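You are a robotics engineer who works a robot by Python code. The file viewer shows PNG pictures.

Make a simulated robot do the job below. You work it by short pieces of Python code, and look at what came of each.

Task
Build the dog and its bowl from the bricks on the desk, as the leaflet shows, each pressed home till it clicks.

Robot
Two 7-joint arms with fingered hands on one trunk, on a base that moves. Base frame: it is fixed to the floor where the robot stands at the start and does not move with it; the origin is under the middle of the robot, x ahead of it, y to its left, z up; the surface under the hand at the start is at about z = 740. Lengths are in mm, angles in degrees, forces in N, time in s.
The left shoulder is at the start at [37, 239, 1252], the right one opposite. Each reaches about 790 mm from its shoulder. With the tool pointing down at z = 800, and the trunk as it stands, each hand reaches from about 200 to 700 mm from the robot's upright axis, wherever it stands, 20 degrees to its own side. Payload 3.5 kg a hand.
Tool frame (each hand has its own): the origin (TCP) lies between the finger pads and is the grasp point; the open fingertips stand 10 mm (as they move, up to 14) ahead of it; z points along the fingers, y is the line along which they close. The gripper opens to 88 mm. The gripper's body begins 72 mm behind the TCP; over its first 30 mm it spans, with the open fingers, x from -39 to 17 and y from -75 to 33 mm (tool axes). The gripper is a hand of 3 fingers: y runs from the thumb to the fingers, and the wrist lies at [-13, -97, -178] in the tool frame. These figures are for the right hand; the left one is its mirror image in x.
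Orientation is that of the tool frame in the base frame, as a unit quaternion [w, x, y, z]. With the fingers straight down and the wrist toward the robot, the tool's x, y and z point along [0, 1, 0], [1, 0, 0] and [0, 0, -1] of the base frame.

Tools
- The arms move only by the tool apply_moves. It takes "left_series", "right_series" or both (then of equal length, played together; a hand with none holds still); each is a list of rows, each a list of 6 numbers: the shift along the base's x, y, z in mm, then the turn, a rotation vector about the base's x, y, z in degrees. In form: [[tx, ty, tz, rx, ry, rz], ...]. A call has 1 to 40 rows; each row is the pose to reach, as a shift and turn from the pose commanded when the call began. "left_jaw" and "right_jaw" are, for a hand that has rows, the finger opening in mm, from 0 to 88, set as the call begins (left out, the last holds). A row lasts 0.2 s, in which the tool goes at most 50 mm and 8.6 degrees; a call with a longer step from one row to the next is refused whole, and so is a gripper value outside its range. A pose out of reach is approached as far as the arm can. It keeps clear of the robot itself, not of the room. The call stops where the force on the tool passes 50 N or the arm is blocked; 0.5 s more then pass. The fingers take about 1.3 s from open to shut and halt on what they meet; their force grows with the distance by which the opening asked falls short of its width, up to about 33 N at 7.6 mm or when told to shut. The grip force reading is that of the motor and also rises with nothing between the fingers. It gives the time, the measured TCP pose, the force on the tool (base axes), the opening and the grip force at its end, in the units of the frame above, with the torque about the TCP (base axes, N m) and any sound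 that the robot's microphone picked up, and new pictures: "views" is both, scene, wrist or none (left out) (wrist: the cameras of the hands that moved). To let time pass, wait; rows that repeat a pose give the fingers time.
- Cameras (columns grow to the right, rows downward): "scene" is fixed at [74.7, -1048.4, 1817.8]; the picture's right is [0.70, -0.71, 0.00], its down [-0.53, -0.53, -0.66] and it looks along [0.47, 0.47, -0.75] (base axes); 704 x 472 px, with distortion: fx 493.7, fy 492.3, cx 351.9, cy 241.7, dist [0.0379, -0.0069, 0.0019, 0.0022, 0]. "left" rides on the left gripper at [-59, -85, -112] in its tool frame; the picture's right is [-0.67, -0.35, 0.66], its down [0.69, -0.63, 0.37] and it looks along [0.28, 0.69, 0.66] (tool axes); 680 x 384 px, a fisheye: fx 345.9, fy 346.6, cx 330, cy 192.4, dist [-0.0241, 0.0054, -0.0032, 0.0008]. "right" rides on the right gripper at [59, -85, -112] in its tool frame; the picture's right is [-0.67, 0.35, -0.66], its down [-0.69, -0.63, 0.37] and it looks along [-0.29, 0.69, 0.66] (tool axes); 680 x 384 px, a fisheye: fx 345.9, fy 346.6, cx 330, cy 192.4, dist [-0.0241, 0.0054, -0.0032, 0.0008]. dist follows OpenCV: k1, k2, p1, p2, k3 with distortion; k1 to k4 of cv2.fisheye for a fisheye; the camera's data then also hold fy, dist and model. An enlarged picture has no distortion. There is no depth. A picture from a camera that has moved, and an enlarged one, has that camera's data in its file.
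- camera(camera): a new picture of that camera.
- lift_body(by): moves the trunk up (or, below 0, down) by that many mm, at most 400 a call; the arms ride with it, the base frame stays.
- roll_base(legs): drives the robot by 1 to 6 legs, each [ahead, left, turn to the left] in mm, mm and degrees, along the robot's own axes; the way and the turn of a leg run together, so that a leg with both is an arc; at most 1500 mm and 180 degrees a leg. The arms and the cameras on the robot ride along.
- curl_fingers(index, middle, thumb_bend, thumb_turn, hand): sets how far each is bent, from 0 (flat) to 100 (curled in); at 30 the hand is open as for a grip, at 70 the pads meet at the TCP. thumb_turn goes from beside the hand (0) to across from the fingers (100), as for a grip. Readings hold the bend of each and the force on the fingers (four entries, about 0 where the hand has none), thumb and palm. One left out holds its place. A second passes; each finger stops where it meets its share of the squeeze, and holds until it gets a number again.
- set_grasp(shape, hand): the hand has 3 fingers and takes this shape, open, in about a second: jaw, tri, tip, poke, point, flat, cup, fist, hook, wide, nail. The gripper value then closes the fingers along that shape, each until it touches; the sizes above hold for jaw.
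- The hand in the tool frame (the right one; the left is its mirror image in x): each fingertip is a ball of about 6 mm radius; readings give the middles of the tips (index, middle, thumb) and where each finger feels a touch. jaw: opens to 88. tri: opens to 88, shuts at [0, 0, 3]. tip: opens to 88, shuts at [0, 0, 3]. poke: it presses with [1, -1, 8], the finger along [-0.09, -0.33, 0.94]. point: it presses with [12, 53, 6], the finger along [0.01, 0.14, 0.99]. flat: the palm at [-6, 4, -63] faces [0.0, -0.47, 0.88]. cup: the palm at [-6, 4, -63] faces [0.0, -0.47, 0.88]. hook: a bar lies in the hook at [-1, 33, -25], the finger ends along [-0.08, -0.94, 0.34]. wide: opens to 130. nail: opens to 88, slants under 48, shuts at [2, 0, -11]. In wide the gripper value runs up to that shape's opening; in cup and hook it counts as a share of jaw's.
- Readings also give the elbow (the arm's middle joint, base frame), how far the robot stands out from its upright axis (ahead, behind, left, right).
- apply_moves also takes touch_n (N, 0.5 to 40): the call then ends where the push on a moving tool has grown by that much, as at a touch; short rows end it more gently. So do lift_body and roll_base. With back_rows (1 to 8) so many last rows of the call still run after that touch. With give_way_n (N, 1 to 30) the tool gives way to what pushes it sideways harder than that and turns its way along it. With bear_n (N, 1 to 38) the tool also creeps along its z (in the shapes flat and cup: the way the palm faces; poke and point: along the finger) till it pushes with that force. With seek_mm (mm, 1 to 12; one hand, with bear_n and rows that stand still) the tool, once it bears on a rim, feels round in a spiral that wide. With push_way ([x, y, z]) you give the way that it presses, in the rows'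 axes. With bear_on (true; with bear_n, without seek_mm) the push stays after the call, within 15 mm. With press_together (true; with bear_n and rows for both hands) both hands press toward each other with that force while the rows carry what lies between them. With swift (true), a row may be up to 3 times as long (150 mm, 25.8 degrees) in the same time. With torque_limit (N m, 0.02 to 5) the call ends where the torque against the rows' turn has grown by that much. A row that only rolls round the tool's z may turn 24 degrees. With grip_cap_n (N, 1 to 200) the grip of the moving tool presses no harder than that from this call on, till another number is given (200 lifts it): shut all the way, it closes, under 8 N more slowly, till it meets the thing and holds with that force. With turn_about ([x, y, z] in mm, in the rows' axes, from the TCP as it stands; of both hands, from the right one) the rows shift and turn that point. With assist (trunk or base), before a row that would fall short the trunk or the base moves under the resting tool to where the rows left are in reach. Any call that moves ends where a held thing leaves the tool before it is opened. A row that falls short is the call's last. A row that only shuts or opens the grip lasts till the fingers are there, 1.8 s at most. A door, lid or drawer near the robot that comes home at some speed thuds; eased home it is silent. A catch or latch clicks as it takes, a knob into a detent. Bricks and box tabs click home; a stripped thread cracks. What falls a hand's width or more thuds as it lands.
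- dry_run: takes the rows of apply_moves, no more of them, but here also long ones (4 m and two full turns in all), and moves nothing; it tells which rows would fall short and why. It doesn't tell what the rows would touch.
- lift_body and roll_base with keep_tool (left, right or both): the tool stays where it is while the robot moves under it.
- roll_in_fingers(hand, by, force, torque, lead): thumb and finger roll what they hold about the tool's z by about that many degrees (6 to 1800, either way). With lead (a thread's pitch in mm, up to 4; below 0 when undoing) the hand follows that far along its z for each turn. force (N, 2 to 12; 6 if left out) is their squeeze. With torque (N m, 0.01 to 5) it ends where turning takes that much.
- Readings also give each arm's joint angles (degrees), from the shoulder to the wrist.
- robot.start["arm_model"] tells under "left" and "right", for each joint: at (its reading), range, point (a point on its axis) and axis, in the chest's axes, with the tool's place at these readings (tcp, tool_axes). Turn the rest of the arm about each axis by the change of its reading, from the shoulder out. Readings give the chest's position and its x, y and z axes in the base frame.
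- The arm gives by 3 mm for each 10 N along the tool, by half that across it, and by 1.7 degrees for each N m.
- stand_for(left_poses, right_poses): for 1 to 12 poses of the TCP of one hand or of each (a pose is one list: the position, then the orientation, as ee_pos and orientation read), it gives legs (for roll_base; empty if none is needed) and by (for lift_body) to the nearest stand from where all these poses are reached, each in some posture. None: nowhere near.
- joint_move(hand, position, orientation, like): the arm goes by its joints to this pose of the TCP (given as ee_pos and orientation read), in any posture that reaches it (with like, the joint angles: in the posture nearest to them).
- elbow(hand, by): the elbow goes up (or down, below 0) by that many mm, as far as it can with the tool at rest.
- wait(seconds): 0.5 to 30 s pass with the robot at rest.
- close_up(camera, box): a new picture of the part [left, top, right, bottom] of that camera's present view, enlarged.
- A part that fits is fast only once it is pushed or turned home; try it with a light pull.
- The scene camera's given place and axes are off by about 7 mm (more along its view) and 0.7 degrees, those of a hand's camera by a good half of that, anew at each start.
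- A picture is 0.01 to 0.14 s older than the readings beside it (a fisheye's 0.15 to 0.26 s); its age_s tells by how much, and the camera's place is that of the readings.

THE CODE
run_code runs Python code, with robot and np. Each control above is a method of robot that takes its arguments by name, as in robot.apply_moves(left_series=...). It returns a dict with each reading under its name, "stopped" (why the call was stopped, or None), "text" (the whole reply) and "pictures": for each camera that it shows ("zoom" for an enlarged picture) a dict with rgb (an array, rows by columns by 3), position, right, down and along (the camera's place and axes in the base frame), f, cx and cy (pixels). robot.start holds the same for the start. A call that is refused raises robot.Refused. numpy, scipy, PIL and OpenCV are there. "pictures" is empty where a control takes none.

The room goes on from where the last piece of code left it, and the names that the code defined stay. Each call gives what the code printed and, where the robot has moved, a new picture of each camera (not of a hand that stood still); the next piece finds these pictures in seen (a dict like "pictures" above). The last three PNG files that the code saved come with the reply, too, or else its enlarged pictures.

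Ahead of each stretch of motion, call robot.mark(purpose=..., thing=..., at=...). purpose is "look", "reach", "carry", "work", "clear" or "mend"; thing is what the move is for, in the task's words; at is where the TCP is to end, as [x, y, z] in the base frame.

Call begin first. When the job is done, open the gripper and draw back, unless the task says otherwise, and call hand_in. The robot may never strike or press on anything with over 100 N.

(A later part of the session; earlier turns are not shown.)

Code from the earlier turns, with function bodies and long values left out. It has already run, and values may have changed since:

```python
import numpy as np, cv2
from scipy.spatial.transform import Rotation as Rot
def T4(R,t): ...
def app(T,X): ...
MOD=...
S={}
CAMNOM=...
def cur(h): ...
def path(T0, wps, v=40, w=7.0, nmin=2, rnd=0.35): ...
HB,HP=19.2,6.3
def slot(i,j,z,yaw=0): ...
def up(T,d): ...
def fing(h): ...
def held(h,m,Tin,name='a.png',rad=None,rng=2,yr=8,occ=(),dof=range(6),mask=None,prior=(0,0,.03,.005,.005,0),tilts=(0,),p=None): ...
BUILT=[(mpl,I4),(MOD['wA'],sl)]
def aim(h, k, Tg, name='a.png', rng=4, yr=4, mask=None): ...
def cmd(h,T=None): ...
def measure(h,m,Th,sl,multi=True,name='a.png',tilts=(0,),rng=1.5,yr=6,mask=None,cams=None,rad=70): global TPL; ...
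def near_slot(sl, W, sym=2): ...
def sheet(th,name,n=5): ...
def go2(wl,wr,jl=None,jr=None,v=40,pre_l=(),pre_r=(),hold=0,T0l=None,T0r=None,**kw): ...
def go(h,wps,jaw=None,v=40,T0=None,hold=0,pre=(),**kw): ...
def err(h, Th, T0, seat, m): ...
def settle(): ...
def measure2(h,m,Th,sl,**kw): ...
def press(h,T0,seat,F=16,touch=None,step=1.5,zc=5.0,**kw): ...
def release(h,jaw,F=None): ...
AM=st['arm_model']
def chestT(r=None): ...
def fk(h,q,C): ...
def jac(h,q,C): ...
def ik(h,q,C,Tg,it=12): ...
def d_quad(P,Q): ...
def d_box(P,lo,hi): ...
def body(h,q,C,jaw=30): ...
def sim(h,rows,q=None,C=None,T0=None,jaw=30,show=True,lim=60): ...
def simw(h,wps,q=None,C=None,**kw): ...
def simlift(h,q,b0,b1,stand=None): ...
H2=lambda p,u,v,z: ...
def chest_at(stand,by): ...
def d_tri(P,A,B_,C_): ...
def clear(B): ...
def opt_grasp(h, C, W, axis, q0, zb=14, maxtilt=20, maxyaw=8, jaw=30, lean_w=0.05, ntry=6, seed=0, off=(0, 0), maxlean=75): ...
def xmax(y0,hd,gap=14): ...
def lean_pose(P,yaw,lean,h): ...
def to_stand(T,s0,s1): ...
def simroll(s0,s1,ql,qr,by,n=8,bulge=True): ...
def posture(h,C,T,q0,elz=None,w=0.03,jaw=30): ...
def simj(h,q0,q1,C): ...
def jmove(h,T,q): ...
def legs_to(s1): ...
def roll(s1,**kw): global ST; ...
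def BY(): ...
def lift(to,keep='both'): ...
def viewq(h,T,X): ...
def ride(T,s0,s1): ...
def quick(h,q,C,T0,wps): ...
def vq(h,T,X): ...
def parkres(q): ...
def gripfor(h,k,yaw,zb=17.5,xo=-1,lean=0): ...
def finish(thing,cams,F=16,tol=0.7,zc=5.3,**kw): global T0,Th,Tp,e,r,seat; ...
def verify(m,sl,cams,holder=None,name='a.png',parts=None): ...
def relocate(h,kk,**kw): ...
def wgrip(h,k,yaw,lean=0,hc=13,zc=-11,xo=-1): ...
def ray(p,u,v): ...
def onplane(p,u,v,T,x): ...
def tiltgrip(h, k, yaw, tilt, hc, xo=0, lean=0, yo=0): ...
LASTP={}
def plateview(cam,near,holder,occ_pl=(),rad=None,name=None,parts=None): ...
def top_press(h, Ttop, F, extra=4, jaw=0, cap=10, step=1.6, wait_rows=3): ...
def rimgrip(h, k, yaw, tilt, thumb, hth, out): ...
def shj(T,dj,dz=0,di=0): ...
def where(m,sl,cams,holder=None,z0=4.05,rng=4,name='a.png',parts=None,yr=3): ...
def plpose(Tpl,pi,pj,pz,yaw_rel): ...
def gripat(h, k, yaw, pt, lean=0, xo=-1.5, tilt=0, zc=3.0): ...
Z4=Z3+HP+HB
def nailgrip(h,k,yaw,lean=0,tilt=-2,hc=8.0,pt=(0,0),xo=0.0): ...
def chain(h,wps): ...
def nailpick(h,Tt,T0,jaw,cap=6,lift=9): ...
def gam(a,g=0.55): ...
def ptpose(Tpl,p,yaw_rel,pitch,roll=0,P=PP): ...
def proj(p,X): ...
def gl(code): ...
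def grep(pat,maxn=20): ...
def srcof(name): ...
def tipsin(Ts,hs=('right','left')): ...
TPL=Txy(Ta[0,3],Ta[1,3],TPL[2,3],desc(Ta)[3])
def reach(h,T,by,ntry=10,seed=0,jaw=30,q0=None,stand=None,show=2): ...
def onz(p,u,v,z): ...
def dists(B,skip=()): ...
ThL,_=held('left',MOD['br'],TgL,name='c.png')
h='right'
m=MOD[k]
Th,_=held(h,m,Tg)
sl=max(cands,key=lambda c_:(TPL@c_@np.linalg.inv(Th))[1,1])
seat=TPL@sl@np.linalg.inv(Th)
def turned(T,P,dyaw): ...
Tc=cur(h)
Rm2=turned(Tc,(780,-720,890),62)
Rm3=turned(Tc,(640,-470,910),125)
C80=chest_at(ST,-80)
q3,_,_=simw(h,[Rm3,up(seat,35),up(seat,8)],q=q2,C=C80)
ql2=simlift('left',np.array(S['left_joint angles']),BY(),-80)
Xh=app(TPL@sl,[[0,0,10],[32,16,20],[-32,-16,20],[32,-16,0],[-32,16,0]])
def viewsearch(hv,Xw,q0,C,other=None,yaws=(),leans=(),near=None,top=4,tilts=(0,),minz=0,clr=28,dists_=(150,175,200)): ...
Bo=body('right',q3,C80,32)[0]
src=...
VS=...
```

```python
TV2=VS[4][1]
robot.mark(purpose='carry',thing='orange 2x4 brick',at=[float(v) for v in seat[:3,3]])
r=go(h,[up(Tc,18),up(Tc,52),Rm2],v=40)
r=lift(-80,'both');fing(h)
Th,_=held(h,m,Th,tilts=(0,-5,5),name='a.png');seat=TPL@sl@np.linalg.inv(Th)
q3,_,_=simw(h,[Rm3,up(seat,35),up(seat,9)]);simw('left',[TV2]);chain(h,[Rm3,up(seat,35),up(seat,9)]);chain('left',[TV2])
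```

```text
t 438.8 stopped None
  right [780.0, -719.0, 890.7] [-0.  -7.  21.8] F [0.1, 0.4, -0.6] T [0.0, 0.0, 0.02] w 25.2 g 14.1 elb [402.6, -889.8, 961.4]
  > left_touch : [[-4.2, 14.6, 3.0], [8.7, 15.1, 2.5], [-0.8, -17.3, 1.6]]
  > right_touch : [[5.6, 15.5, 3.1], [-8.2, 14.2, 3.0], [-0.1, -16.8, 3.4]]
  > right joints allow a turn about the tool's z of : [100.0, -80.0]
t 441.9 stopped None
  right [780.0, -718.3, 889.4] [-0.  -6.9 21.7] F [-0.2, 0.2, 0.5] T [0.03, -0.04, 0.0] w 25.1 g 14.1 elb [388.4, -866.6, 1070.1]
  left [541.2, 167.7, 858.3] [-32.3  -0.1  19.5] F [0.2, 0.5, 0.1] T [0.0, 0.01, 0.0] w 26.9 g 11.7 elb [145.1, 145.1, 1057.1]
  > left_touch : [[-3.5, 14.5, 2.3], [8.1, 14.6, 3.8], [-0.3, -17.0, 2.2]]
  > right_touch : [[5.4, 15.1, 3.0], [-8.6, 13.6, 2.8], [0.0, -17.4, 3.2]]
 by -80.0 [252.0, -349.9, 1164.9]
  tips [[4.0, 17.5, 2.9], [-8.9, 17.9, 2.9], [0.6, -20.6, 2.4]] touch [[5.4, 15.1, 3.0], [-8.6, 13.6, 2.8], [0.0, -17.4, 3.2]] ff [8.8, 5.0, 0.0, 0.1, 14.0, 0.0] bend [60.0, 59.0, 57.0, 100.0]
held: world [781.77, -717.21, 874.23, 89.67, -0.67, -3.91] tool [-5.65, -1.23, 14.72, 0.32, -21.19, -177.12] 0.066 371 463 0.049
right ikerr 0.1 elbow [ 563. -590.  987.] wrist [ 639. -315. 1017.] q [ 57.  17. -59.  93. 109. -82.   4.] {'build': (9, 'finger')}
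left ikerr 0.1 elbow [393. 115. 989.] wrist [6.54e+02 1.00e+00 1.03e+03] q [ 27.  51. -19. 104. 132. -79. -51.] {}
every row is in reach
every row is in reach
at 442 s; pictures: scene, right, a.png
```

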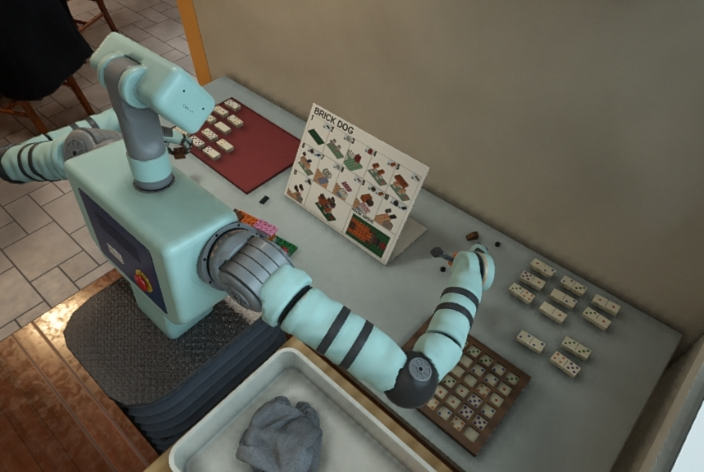

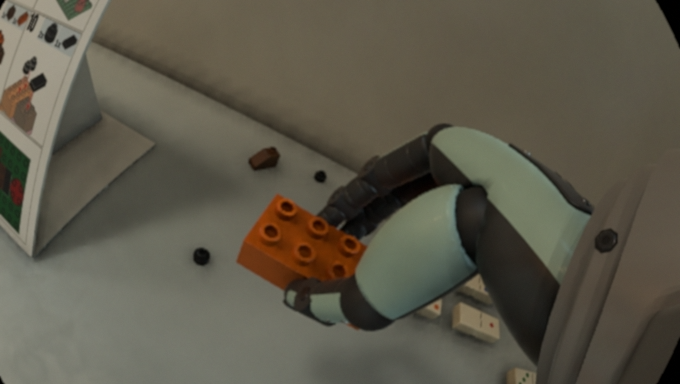

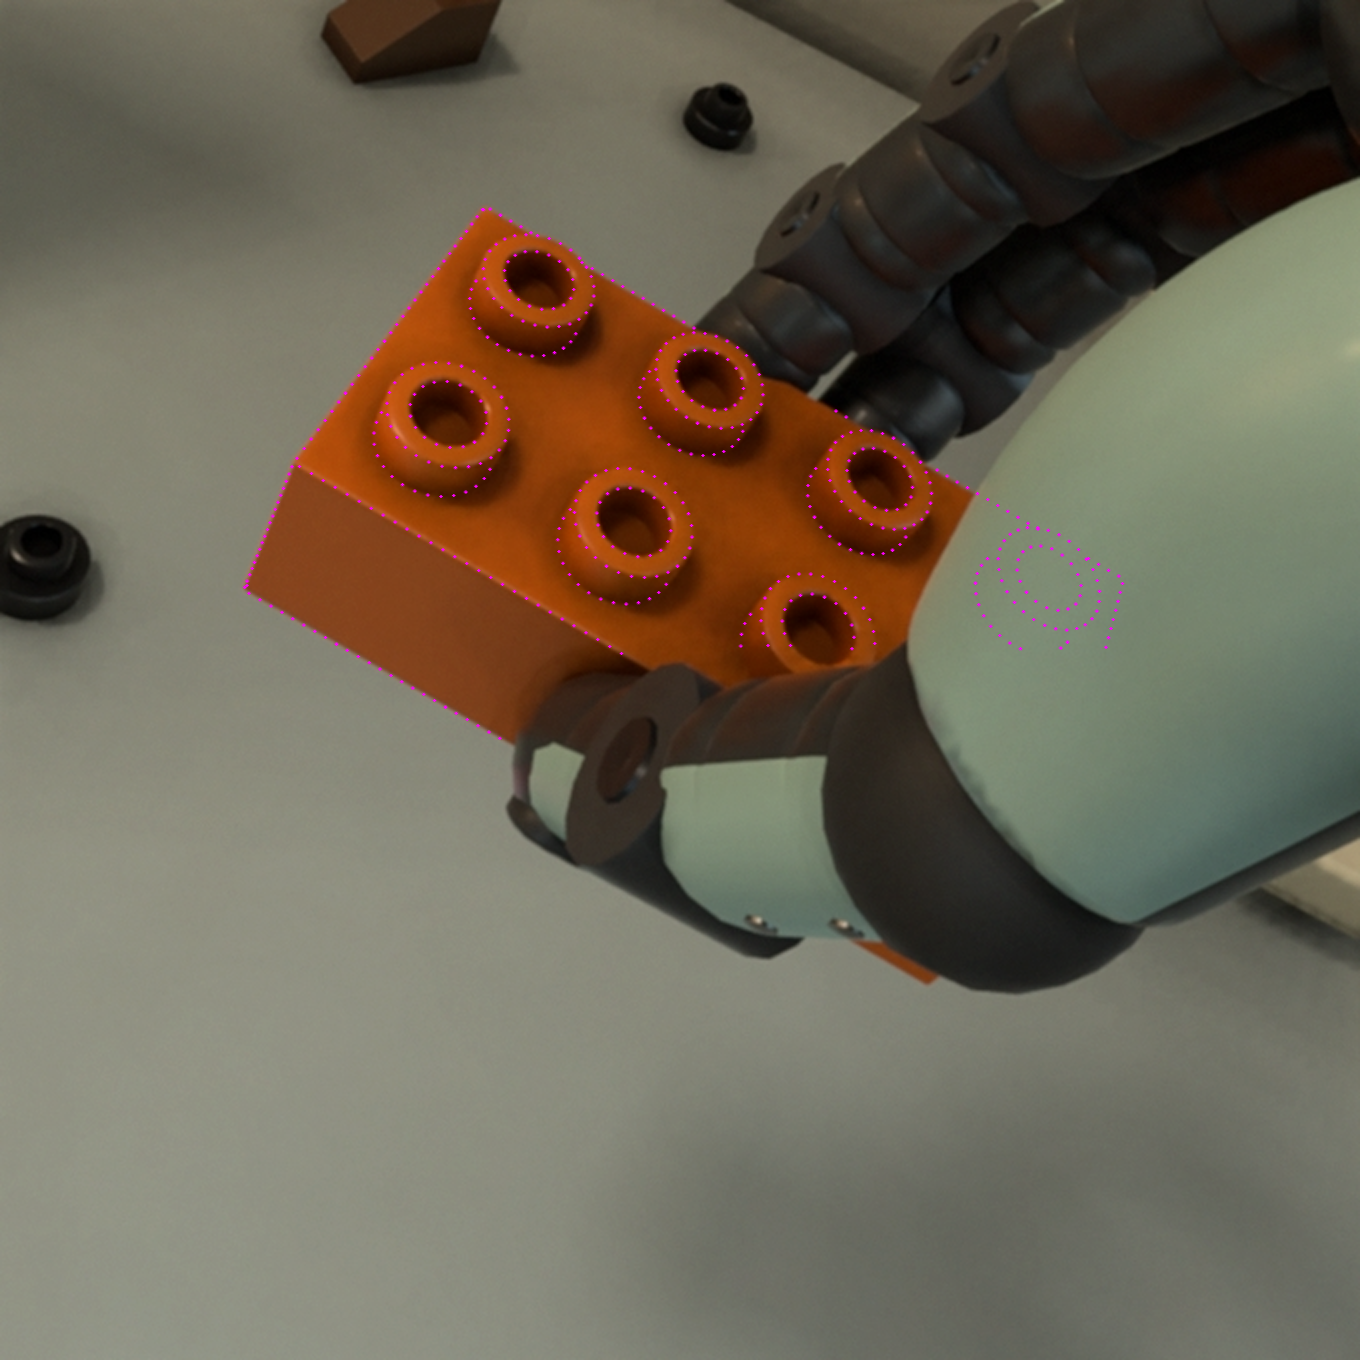

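```python
print('tips in brick frame',app(np.linalg.inv(Th),np.array(S['right_fingertips'])).round(1).tolist())
r=go2([TV2],[Rm3,up(seat,35),up(seat,9)],v=42)
Th,T0,seat,Tp,e=measure2(h,m,Th,sl,cams=['left'])
```

```text
tips in brick frame [[4.8, -17.9, 15.5], [-7.2, -18.6, 10.8], [1.3, 20.1, 12.7]]
t 445.9 stopped None
  left [662.8, -159.5, 911.3] [-94.8 -24.6  11.5] F [-0.9, -0.1, -0.2] T [0.01, -0.04, -0.01] w 26.7 g 12.6 elb [391.4, 117.5, 991.4]
  right [543.6, -227.8, 863.3] [102.1  -2.7  21.4] F [0.1, -0.6, -0.3] T [0.0, -0.02, 0.0] w 24.6 g 13.6 elb [564.3, -588.9, 993.4]
  > left_touch : [[-4.1, 13.4, 2.6], [8.7, 14.2, 2.6], [0.6, -17.1, 2.7]]
  > right_touch : [[5.7, 14.6, 2.8], [-9.7, 14.3, 2.9], [1.2, -16.6, 2.4]]
  > left joints allow a turn about the tool's z of : [200.0, -140.0]
  > right joints allow a turn about the tool's z of : [140.0, -70.0]
plate [538.22, -211.52, 740.53, -78.1, 0.16, -0.07] 0.121 1948 2222 age 0.195
held: world [543.29, -227.3, 848.03, -168.42, -0.92, 0.46] tool [-4.83, -1.39, 14.79, 0.5, -20.49, -176.92] 0.063 366 466 0.0492
 single brick - seat: xyz [ 1.61  0.11 11.84] rot [-0.78  0.71 -0.31]
left plate [536.0, -216.27, 740.4, -77.98, -0.15, -0.07] 0.113 3033 3245
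 multi 0.078 brick - seat: xyz [ 1.72 -0.15 11.98] rot [-1.09  0.63 -0.43]
 miss,zmin,zmax [1.84, 11.5, 12.46] F [-0.2, -0.3, 0.2]
at 446 s; pictures: scene, right, left, a.png
```

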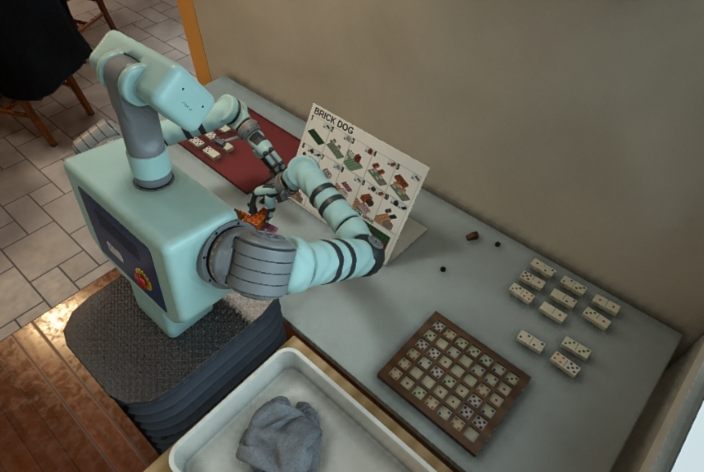

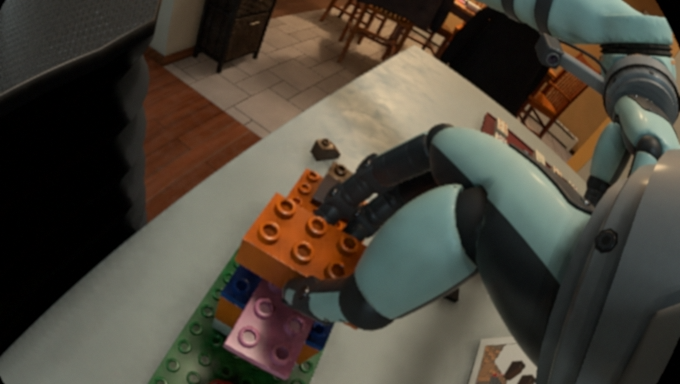

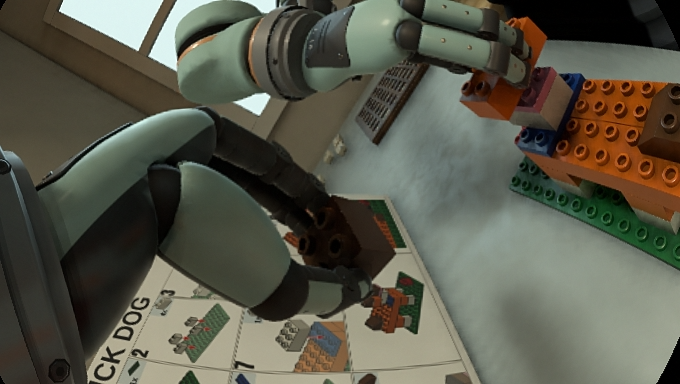

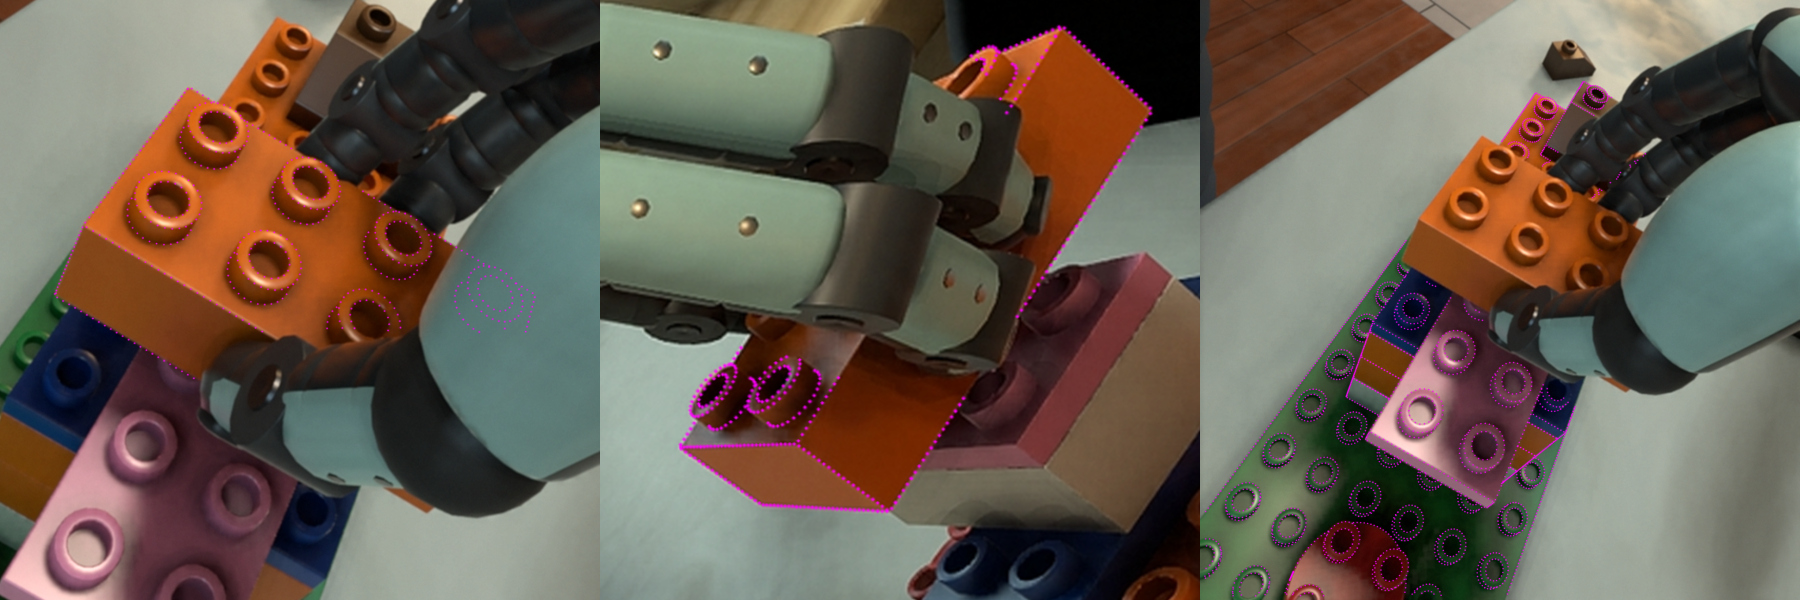

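```python
finish('orange 2x4 brick (head)',['left'],F=18);print(r.get('heard'));fing(h)
```

```text
t 447.9 stopped None
  right [542.2, -227.9, 855.6] [102.6  -3.9  20.6] F [0.8, 0.1, 0.3] T [0.0, 0.01, -0.03] w 23.3 g 13.9 elb [558.2, -594.4, 985.7]
  > left_touch : [[-4.3, 15.5, 4.1], [8.9, 15.3, 2.8], [1.3, -16.6, 1.9]]
  > right_touch : [[4.8, 14.8, 3.0], [-10.1, 14.8, 2.6], [0.5, -16.7, 2.9]]
  > right joints allow a turn about the tool's z of : [120.0, -60.0]
plate [539.0, -213.22, 739.9, -78.05, -0.07, -0.02] 0.119 1962 2192 age 0.172
held: world [542.92, -228.8, 839.99, -168.55, -0.02, -0.1] tool [-5.21, -1.12, 15.0, 1.21, -20.69, -176.84] 0.061 359 463 0.0486
 single brick - seat: xyz [ 0.6  -0.06  4.37] rot [ 0.17  0.03 -0.51]
left plate [535.98, -216.14, 740.34, -77.98, -0.18, -0.08] 0.115 2968 3192
 multi 0.076 brick - seat: xyz [ 0.71 -0.33  4.57] rot [-0.08 -0.1  -0.65]
 miss,zmin,zmax [1.03, 4.53, 4.62] F [0.2, -0.4, -0.3]
None
  tips [[5.0, 17.6, 3.6], [-10.1, 18.2, 4.3], [0.9, -20.0, 3.0]] touch [[4.8, 14.9, 2.6], [-9.8, 14.8, 3.1], [0.4, -17.2, 2.8]] ff [8.3, 4.9, 0.1, 0.0, 13.2, 0.1] bend [59.0, 59.0, 58.0, 100.0]
at 448 s; pictures: scene, right, a.png
```

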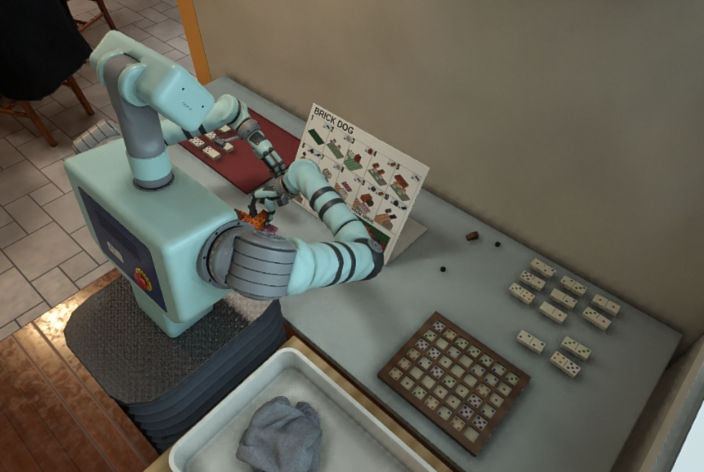

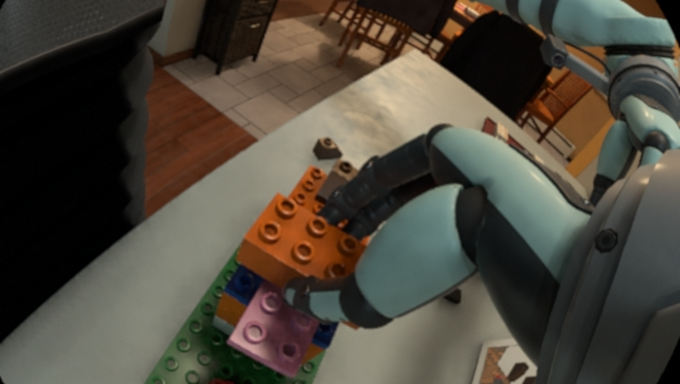

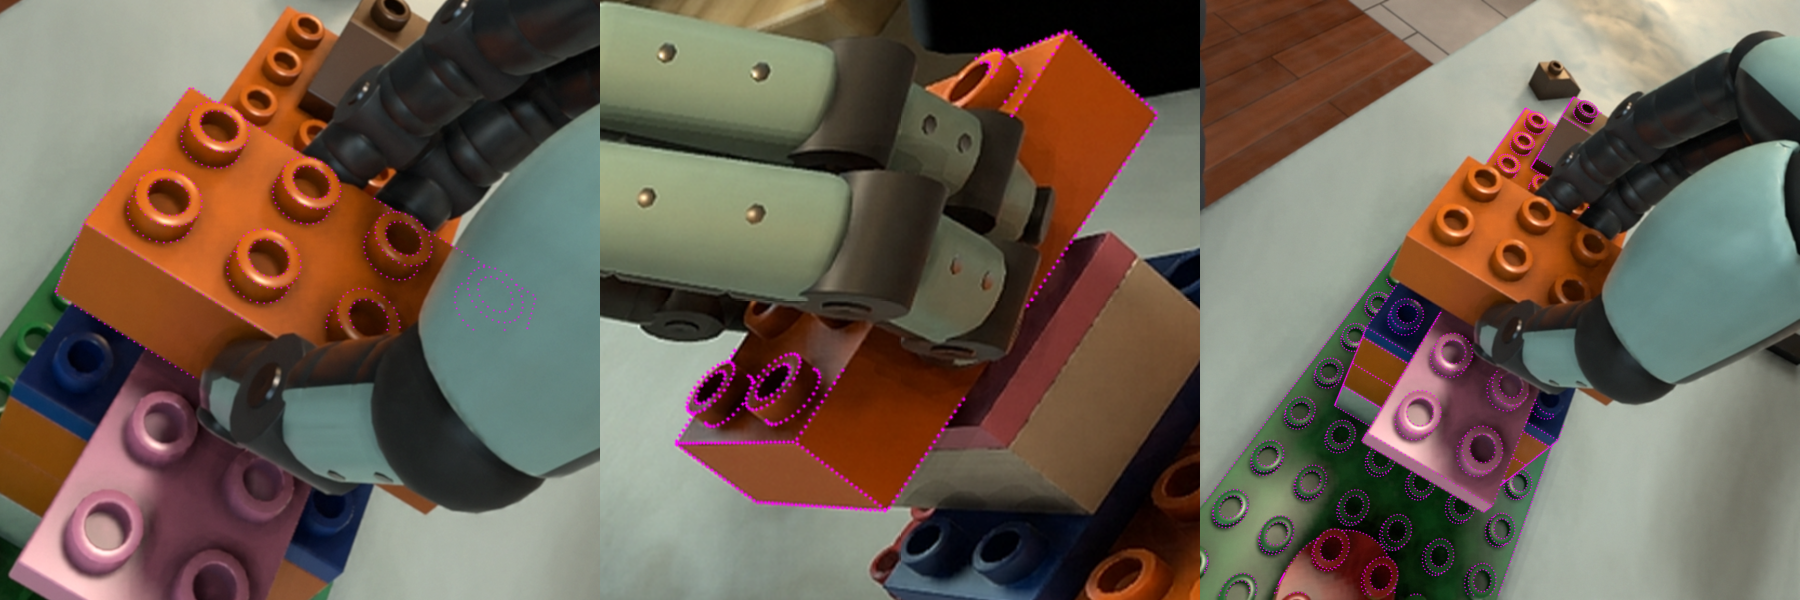

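```python
robot.mark(purpose='work',thing='press home: orange 2x4 brick (head)',at=[float(v) for v in seat[:3,3]])
r=press(h,T0,seat,18);print(r.get('heard'))
Th,T0,seat,Tp,e=measure2(h,m,Th,sl,cams=['left']);fing(h)
```

```text
t 450.8 stopped None
  right [540.5, -226.3, 850.1] [103.   -3.9  20.8] F [1.6, -1.0, 16.3] T [-0.1, 0.0, -0.01] w 25.2 g 14.3 elb [557.8, -592.5, 984.4]
  > left_touch : [[-4.4, 14.2, 3.3], [8.8, 13.9, 3.1], [-0.2, -17.3, 2.1]]
  > right_touch : [[4.6, 15.4, 2.5], [-9.2, 14.7, 3.7], [1.2, -18.2, 3.6]]
  > right joints allow a turn about the tool's z of : [120.0, -60.0]
None
plate [538.63, -212.07, 740.65, -77.93, 0.09, -0.01] 0.12 1965 2233 age 0.183
held: world [541.98, -227.86, 836.67, -167.63, 0.73, -0.11] tool [-4.81, -1.41, 13.24, 0.72, -21.48, -176.48] 0.059 354 462 0.0484
 single brick - seat: xyz [-0.04 -0.01  0.35] rot [ 0.18 -0.72  0.3 ]
left plate [536.12, -216.16, 740.37, -77.87, -0.18, -0.07] 0.11 2855 3056
 multi 0.07 brick - seat: xyz [ 0.05 -0.25  0.57] rot [ 0.02 -0.9   0.19]
 miss,zmin,zmax [0.34, 0.18, 0.96] F [1.6, -0.6, 17.0]
  tips [[5.0, 17.6, 3.6], [-9.0, 17.5, 3.4], [0.9, -19.5, 1.9]] touch [[4.5, 15.2, 3.1], [-9.5, 14.1, 3.0], [0.6, -18.6, 3.8]] ff [8.6, 6.6, 0.0, 0.0, 20.6, 0.1] bend [59.0, 60.0, 56.0, 100.0]
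at 451 s; pictures: scene, right, a.png
```

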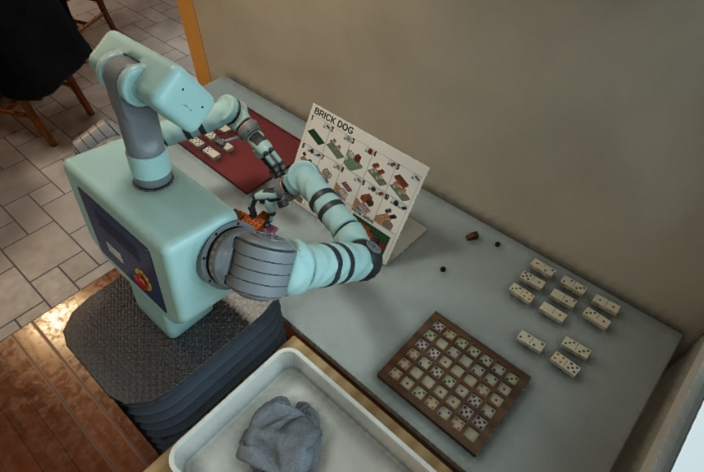

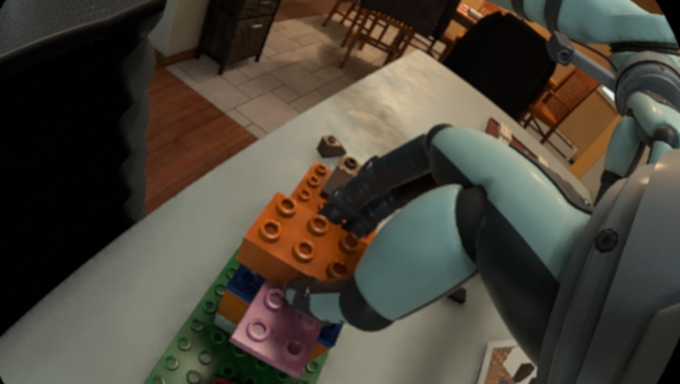

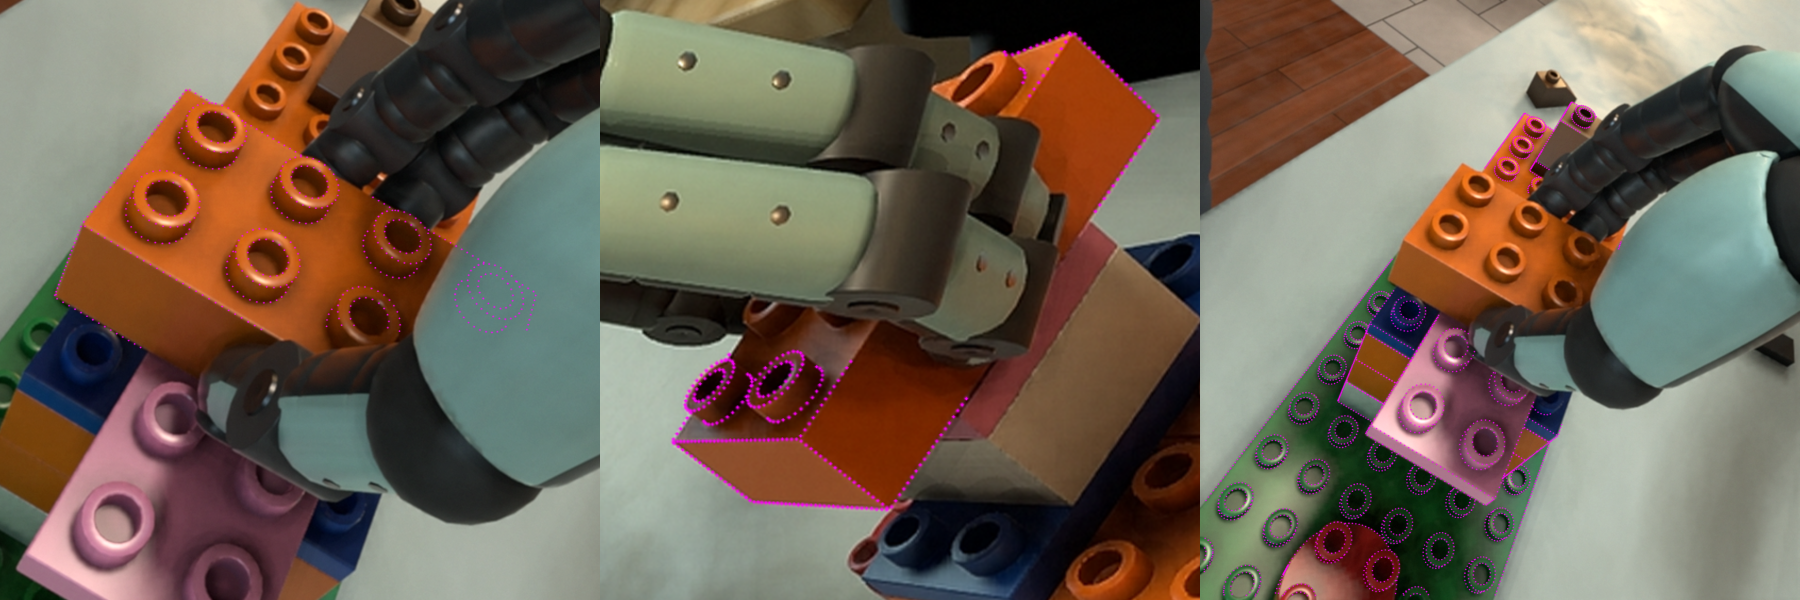

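```python
robot.mark(purpose='clear',thing='orange 2x4 brick (head)',at=[545.,-240.,890.])
r=release(h,40);fing(h)
so3=sl;mo3=m;BUILT.append((mo3,so3))
mb=MOD['br'];ThL,_=held('left',mb,ThL,name='a.png')
cands=[slot(8.5,2.5,Z4+HP,a) for a in(0,90,180,270)]
sbr=min(cands,key=lambda c_:(TPL@c_@np.linalg.inv(ThL))[0,1]);seatL=LASTP['left']@sbr@np.linalg.inv(ThL)
print('left seat',seatL[:3,3].round(1),np.degrees(np.arctan2(seatL[1,1],seatL[0,1])).round(1),'tips in plate',app(sbr@np.linalg.inv(ThL),np.array(S['left_fingertips'])).round(1).tolist())
qL,_,_=simw('left',[up(seatL,40),up(seatL,9)]);BoL=body('left',qL,chestT(),32)[0]
Xb=app(TPL@sbr,[[0,0,10],[16,16,20],[-16,-16,20],[16,-16,0],[-16,16,0]])
VR=viewsearch('right',Xb,np.array([45,15,-65,115,70,-130,100.]),chestT(),BoL,yaws=(15,40,65,90),leans=(5,20),tilts=(0,-15),top=8)
```

```text
t 452.4 stopped None
  right [540.0, -228.9, 851.5] [103.   -3.7  20.7] F [-0.6, 0.0, 0.3] T [0.0, -0.02, 0.01] w 38.0 g 0.0 elb [559.4, -593.3, 979.0]
  > left_touch : [[-3.6, 14.3, 3.2], [9.5, 13.9, 3.3], [0.2, -16.8, 1.7]]
  > right joints allow a turn about the tool's z of : [120.0, -60.0]
  tips [[6.0, 25.9, 4.1], [-9.4, 24.5, 4.0], [0.9, -28.2, 1.8]] touch [[4.5, 15.2, 3.1], [-9.5, 14.1, 3.0], [0.6, -18.6, 3.8]] ff [0.1, 0.0, 0.1, 0.0, 0.0, 0.0] bend [51.0, 53.0, 55.0, 100.0]
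held: world [661.09, -167.02, 895.76, 174.7, -0.26, 24.49] tool [-1.75, 0.36, 17.18, -179.46, 11.82, 179.98] 0.046 256 274 0.0532
left seat [ 546.3 -260.9  853.4] -167.3 tips in plate [[43.0, -17.9, 108.9], [55.3, -17.7, 111.9], [45.6, 21.0, 111.2]]
left ikerr 0.2 elbow [ 501.   36. 1004.] wrist [ 636. -216. 1039.] q [  50.   38.  -53.  111.  136. -117.  -60.] {'build': (6, 'finger')}
[ 606. -361.  858.] [ 35.  44. -60. 134.  30. -73.  75.] (40, 5, -15, 140, 90, 180, 35, 70, 75, np.float64(66.0))
[ 643. -327.  858.] [ 43.  43. -56. 117.  60. -51.  29.] (65, 5, -15, 140, 90, 180, 35, 67, 56, np.float64(91.0))
[ 664. -281.  858.] [ 51.  31. -53.  96.  99. -60. -15.] (90, 5, -15, 140, 90, 180, 35, 70, 39, np.float64(116.0))
[ 516. -338.  826.] [ 25.  32. -67. 137.  29. -99. 109.] (15, 20, 0, 260, 90, 180, 36, 30, 42, np.float64(35.0))
[ 552. -344.  826.] [ 29.  39. -55. 130.  51. -75.  68.] (40, 20, 0, 260, 90, 180, 36, 29, 50, np.float64(60.0))
[ 588. -335.  826.] [ 38.  36. -51. 114.  82. -72.  29.] (65, 20, 0, 260, 90, 180, 36, 29, 44, np.float64(85.0))
[ 616. -311.  826.] [ 48.  26. -49.  92. 106. -86.   1.] (90, 20, 0, 260, 90, 180, 36, 33, 36, np.float64(110.0))
[ 538. -357.  831.] [ 25.  36. -61. 138.  33. -95. 104.] (15, 20, 0, 200, 90, 180, 38, 37, 55, np.float64(47.0))
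at 452 s; pictures: scene, right, a.png
```

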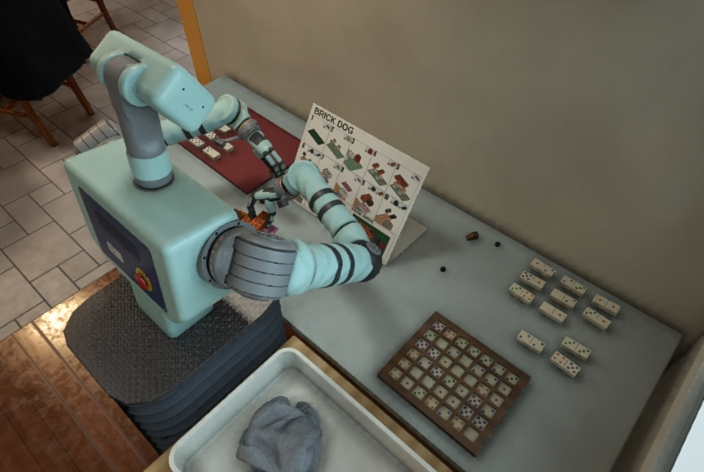

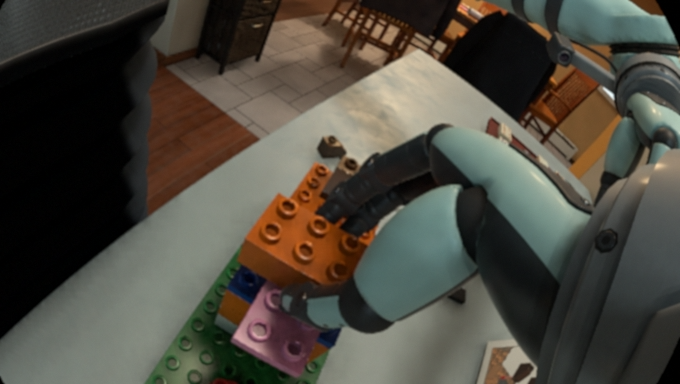

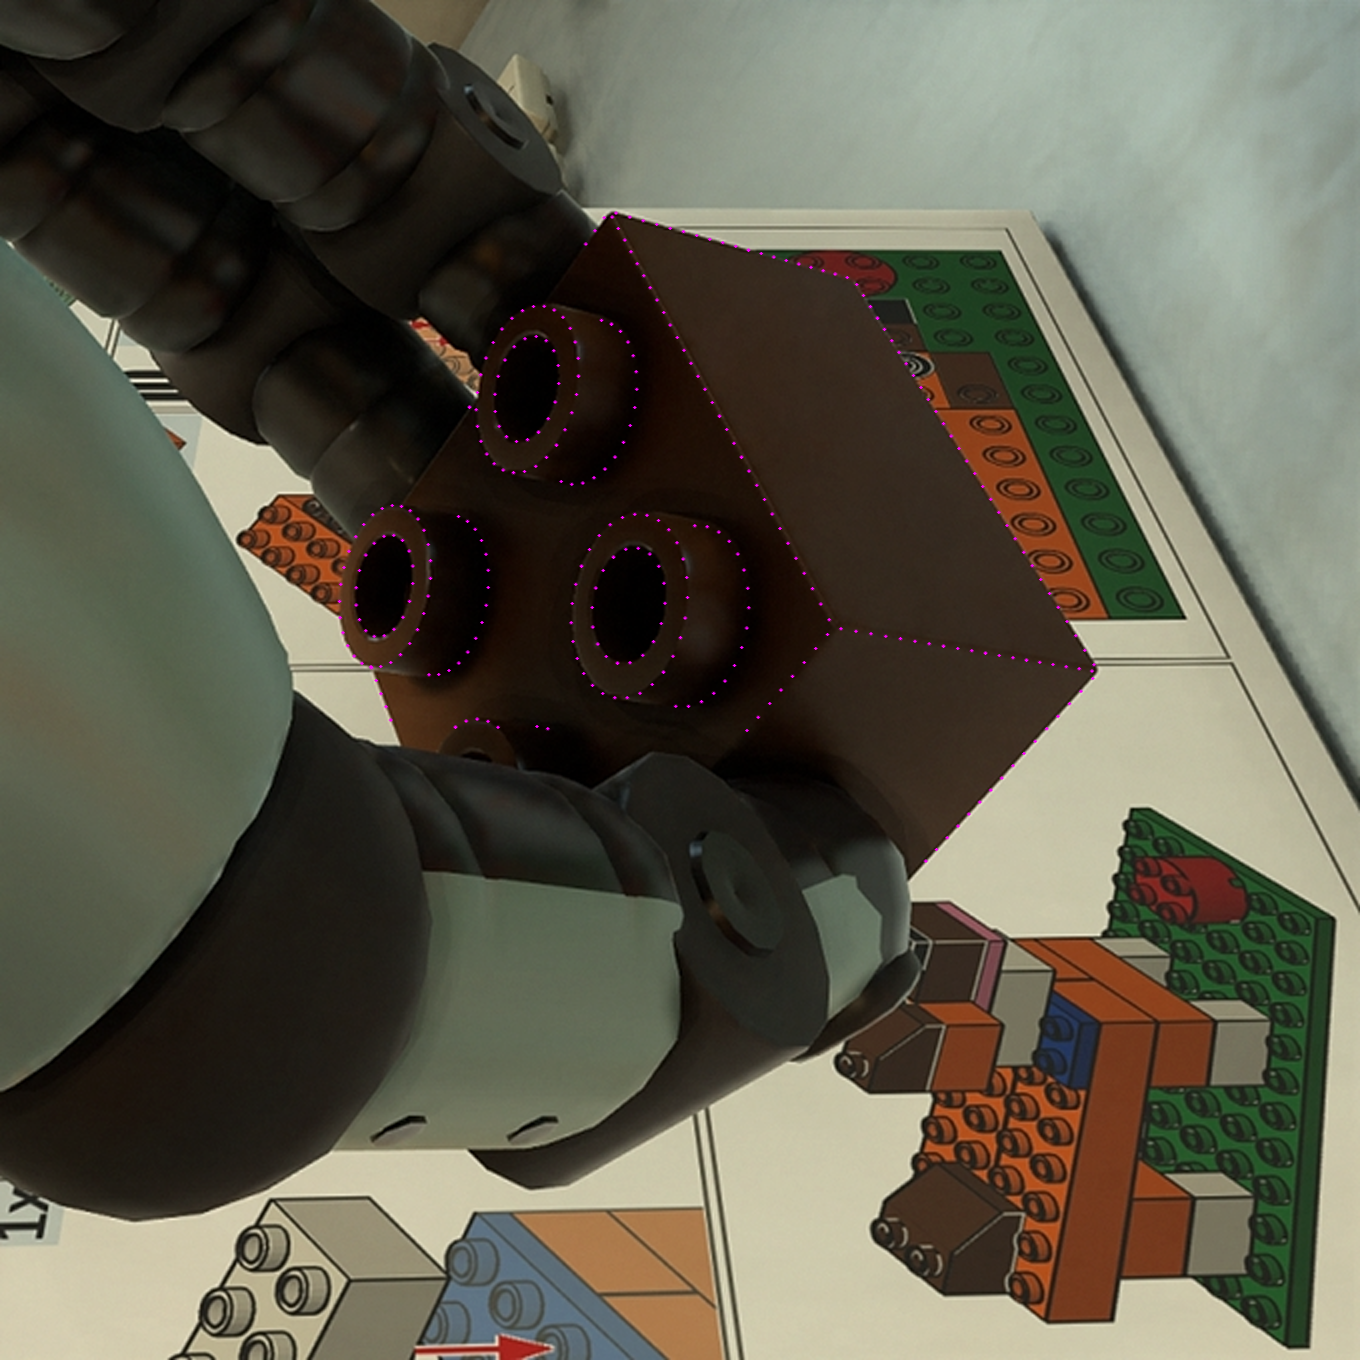

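```python
def gap2(wl,wr,pre_l=0,pre_r=0,v=40,jl=32,jr=40):
    Rw={};C=chestT()
    for h_,w_,pr_ in(('left',wl,pre_l),('right',wr,pre_r)):
        T0_=cmd(h_);Rw[h_]=(T0_,[[0]*6]*pr_+[list(q) for q in path(T0_,w_,v)])
    n=max(len(Rw[h_][1]) for h_ in Rw);qq={h_:np.array(S[h_+'_joint angles'],float) for h_ in Rw};g=[]
    for i in range(n):
        Bs={}
        for h_ in Rw:
            T0_,rows=Rw[h_];w_=np.array(rows[min(i,len(rows)-1)],float)
            qq[h_],_=ik(h_,qq[h_],C,T4(Rot.from_rotvec(np.radians(w_[3:])).as_matrix()@T0_[:3,:3],T0_[:3,3]+w_[:3]));Bs[h_]=body(h_,qq[h_],C,jl if h_=='left' else jr)[0]
        a,b=Bs['left'],Bs['right'];g.append(int((np.linalg.norm(a[:,None,:3]-b[None,:,:3],axis=2)-a[:,None,3]-b[None,:,3]).min()))
    print('gaps',g);return min(g)
Tc=cur('right');TVR=VR[0][1]
wr=[up(Tc,14),shj(Tc,2,32,4),turned(Tc,(585,-325,890),-35),TVR]
wl=[shj(seatL,12,55,-8),shj(seatL,0,28,2)]
simw('right',wr,jaw=40);simw('left',wl);g_=gap2(wl,wr,pre_l=4)
if g_>20:
    robot.mark(purpose='carry',thing='brown 2x2 brick (snout)',at=[float(v) for v in seatL[:3,3]])
    r=go2(wl,wr,pre_l=[[0,0,0]]*4)
    h='left';k='br';m=mb;sl=sbr;Th=ThL
    Th,T0,seat,Tp,e=measure2(h,m,Th,sl,cams=['right'])
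```

```text
right ikerr 0.2 elbow [ 418. -728.  920.] wrist [ 515. -470. 1003.] q [ 22.  35. -47. 133.  34. -77.  58.] {'bin': (27, 'upperarm'), 'build': (2, 'finger')}
left ikerr 0.2 elbow [ 508.   36. 1013.] wrist [ 636. -218. 1058.] q [  52.   39.  -52.  112.  139. -117.  -58.] {'build': (16, 'finger')}
gaps [48, 50, 57, 66, 76, 80, 82, 78, 76, 78, 83, 90, 92, 94, 92, 85, 81]
t 456.8 stopped None
  left [545.3, -265.5, 881.3] [-167.    -0.3   12.1] F [0.2, 0.2, 0.3] T [0.01, 0.0, 0.01] w 25.5 g 12.1 elb [510.0, 33.6, 1012.1]
  right [605.2, -360.6, 857.6] [ 39.  -15.1   5.2] F [0.4, 0.4, 0.2] T [0.0, 0.02, 0.0] w 39.6 g 0.1 elb [421.6, -728.3, 920.1]
  > left_touch : [[-4.1, 13.8, 2.8], [8.6, 14.3, 3.2], [0.8, -16.9, 3.1]]
  > left joints allow a turn about the tool's z of : [160.0, -120.0]
  > right joints allow a turn about the tool's z of : [60.0, -190.0]
plate [534.29, -213.2, 740.44, -78.15, 0.04, 0.08] 0.103 3136 3380 age 0.206
held: world [544.62, -266.22, 864.56, 101.78, 0.58, 0.88] tool [-1.46, 0.53, 17.46, -178.89, 11.5, -179.17] 0.051 267 280 0.0515
 single brick - seat: xyz [ 0.59 -5.95 28.45] rot [-0.8   0.82 -0.08]
right plate [539.4, -211.97, 739.55, -78.04, -0.27, -0.11] 0.285 3575 4309
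 multi 0.122 brick - seat: xyz [ 0.62 -5.8  28.61] rot [-0.84  0.85 -0.31]
 miss,zmin,zmax [5.88, 28.39, 28.83] F [0.4, 0.3, -0.4]
at 457 s; pictures: scene, right, left, a.png
```

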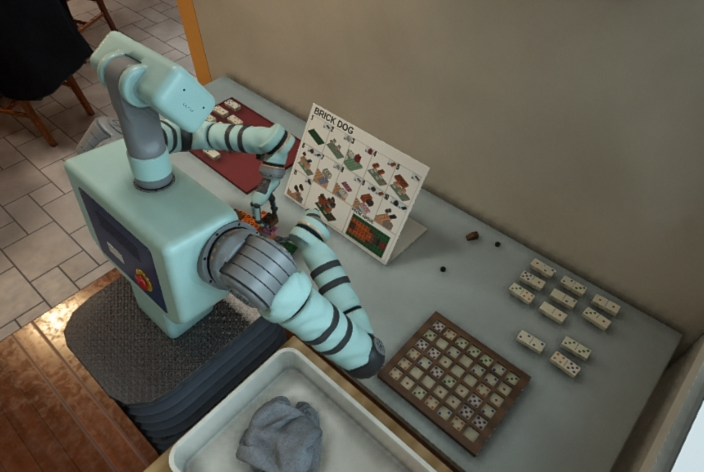

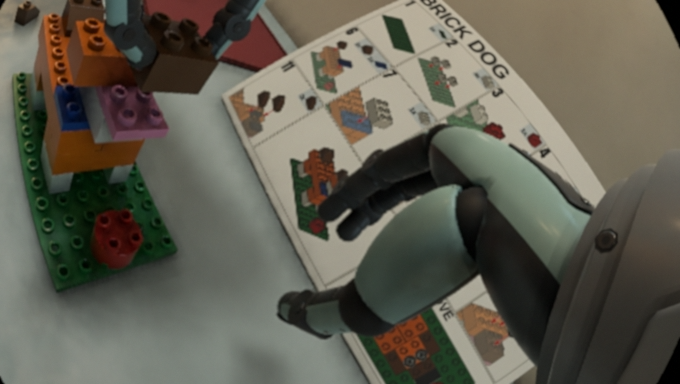

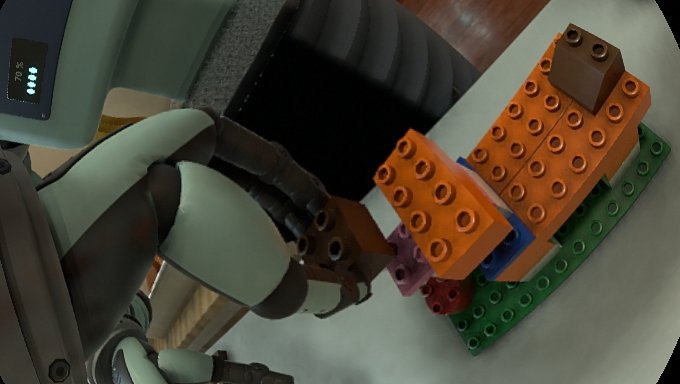

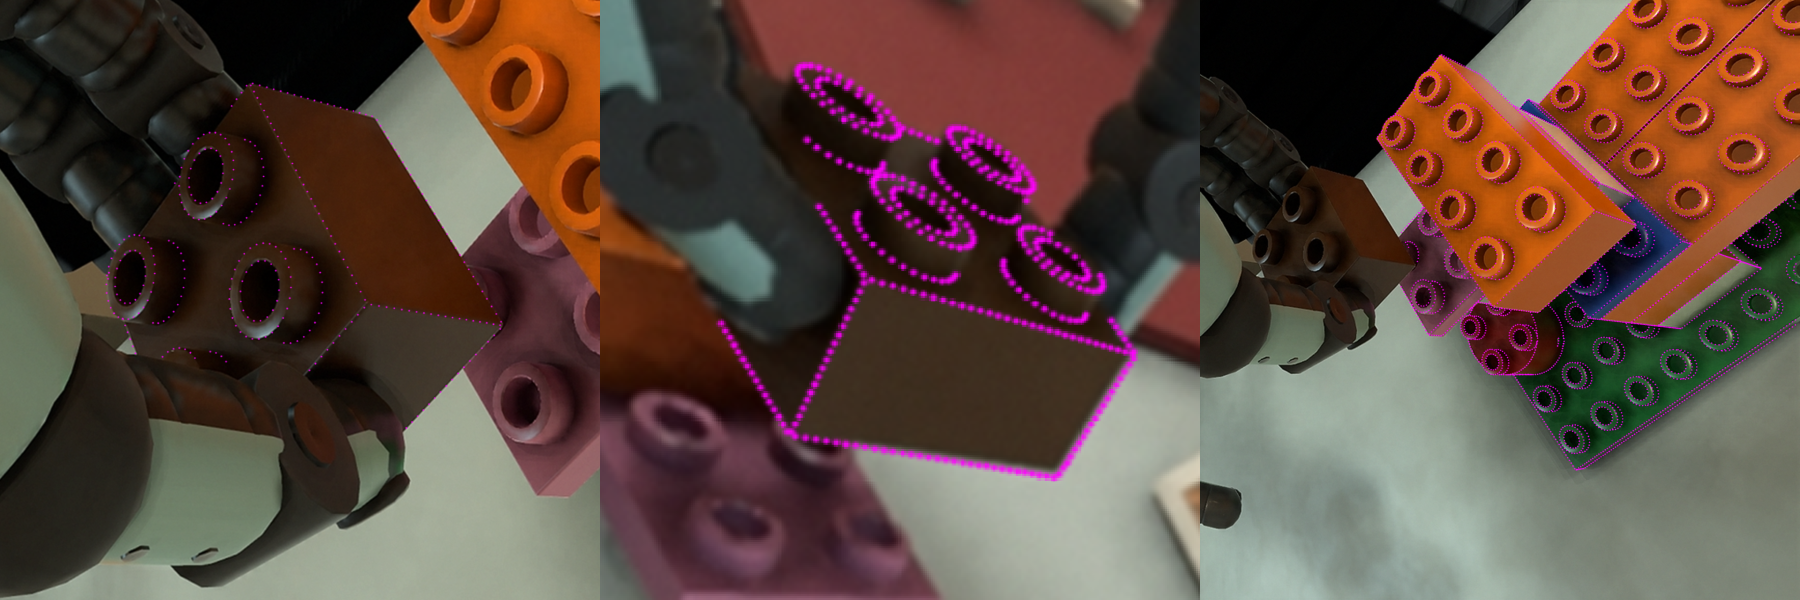

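```python
verify(mo3,so3,['left','right'],'left',name='b.png')
r=go(h,[shj(seat,0,17,2.0),shj(seat,0,6,0.6)],T0=T0,v=9)
Th,T0,seat,Tp,e=measure2(h,m,Th,sl,cams=['right'])
```

```text
left plate [534.11, -213.36, 740.28, -78.06, -0.04, -0.09] 0.106 3234 3546
right plate [539.5, -211.53, 739.38, -77.99, -0.22, -0.05] 0.235 2336 2843
verify: xyz [0.11 0.04 0.23] rot [0.05 0.4  0.23] corner z [ 0.44  0.46 -0.01  0.01] 0.078 902 1080
t 458.5 stopped None
  left [545.4, -260.2, 857.3] [-167.     0.7   11.4] F [0.4, 0.4, 0.3] T [-0.04, 0.01, 0.0] w 25.5 g 12.1 elb [499.9, 35.7, 999.9]
  > left_touch : [[-4.0, 14.0, 3.1], [9.2, 14.8, 3.2], [1.8, -16.8, 3.1]]
  > left joints allow a turn about the tool's z of : [170.0, -160.0]
plate [535.07, -214.48, 738.44, -78.01, 0.02, 0.18] 0.104 2805 2979 age 0.207
held: world [545.26, -261.6, 839.77, 102.05, -0.23, -0.29] tool [-1.72, 0.15, 17.16, -178.99, 11.6, -179.34] 0.045 203 224 0.0522
 single brick - seat: xyz [ 0.51 -0.07  5.65] rot [ 0.23 -0.07  0.07]
right plate [539.37, -212.06, 739.66, -78.06, -0.31, -0.16] 0.266 3337 4066
 multi 0.115 brick - seat: xyz [ 0.27 -0.22  5.51] rot [ 0.13  0.07 -0.2 ]
 miss,zmin,zmax [0.39, 5.49, 5.54] F [-0.5, -0.2, 1.1]
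at 459 s; pictures: scene, left, b.png, a.png
```

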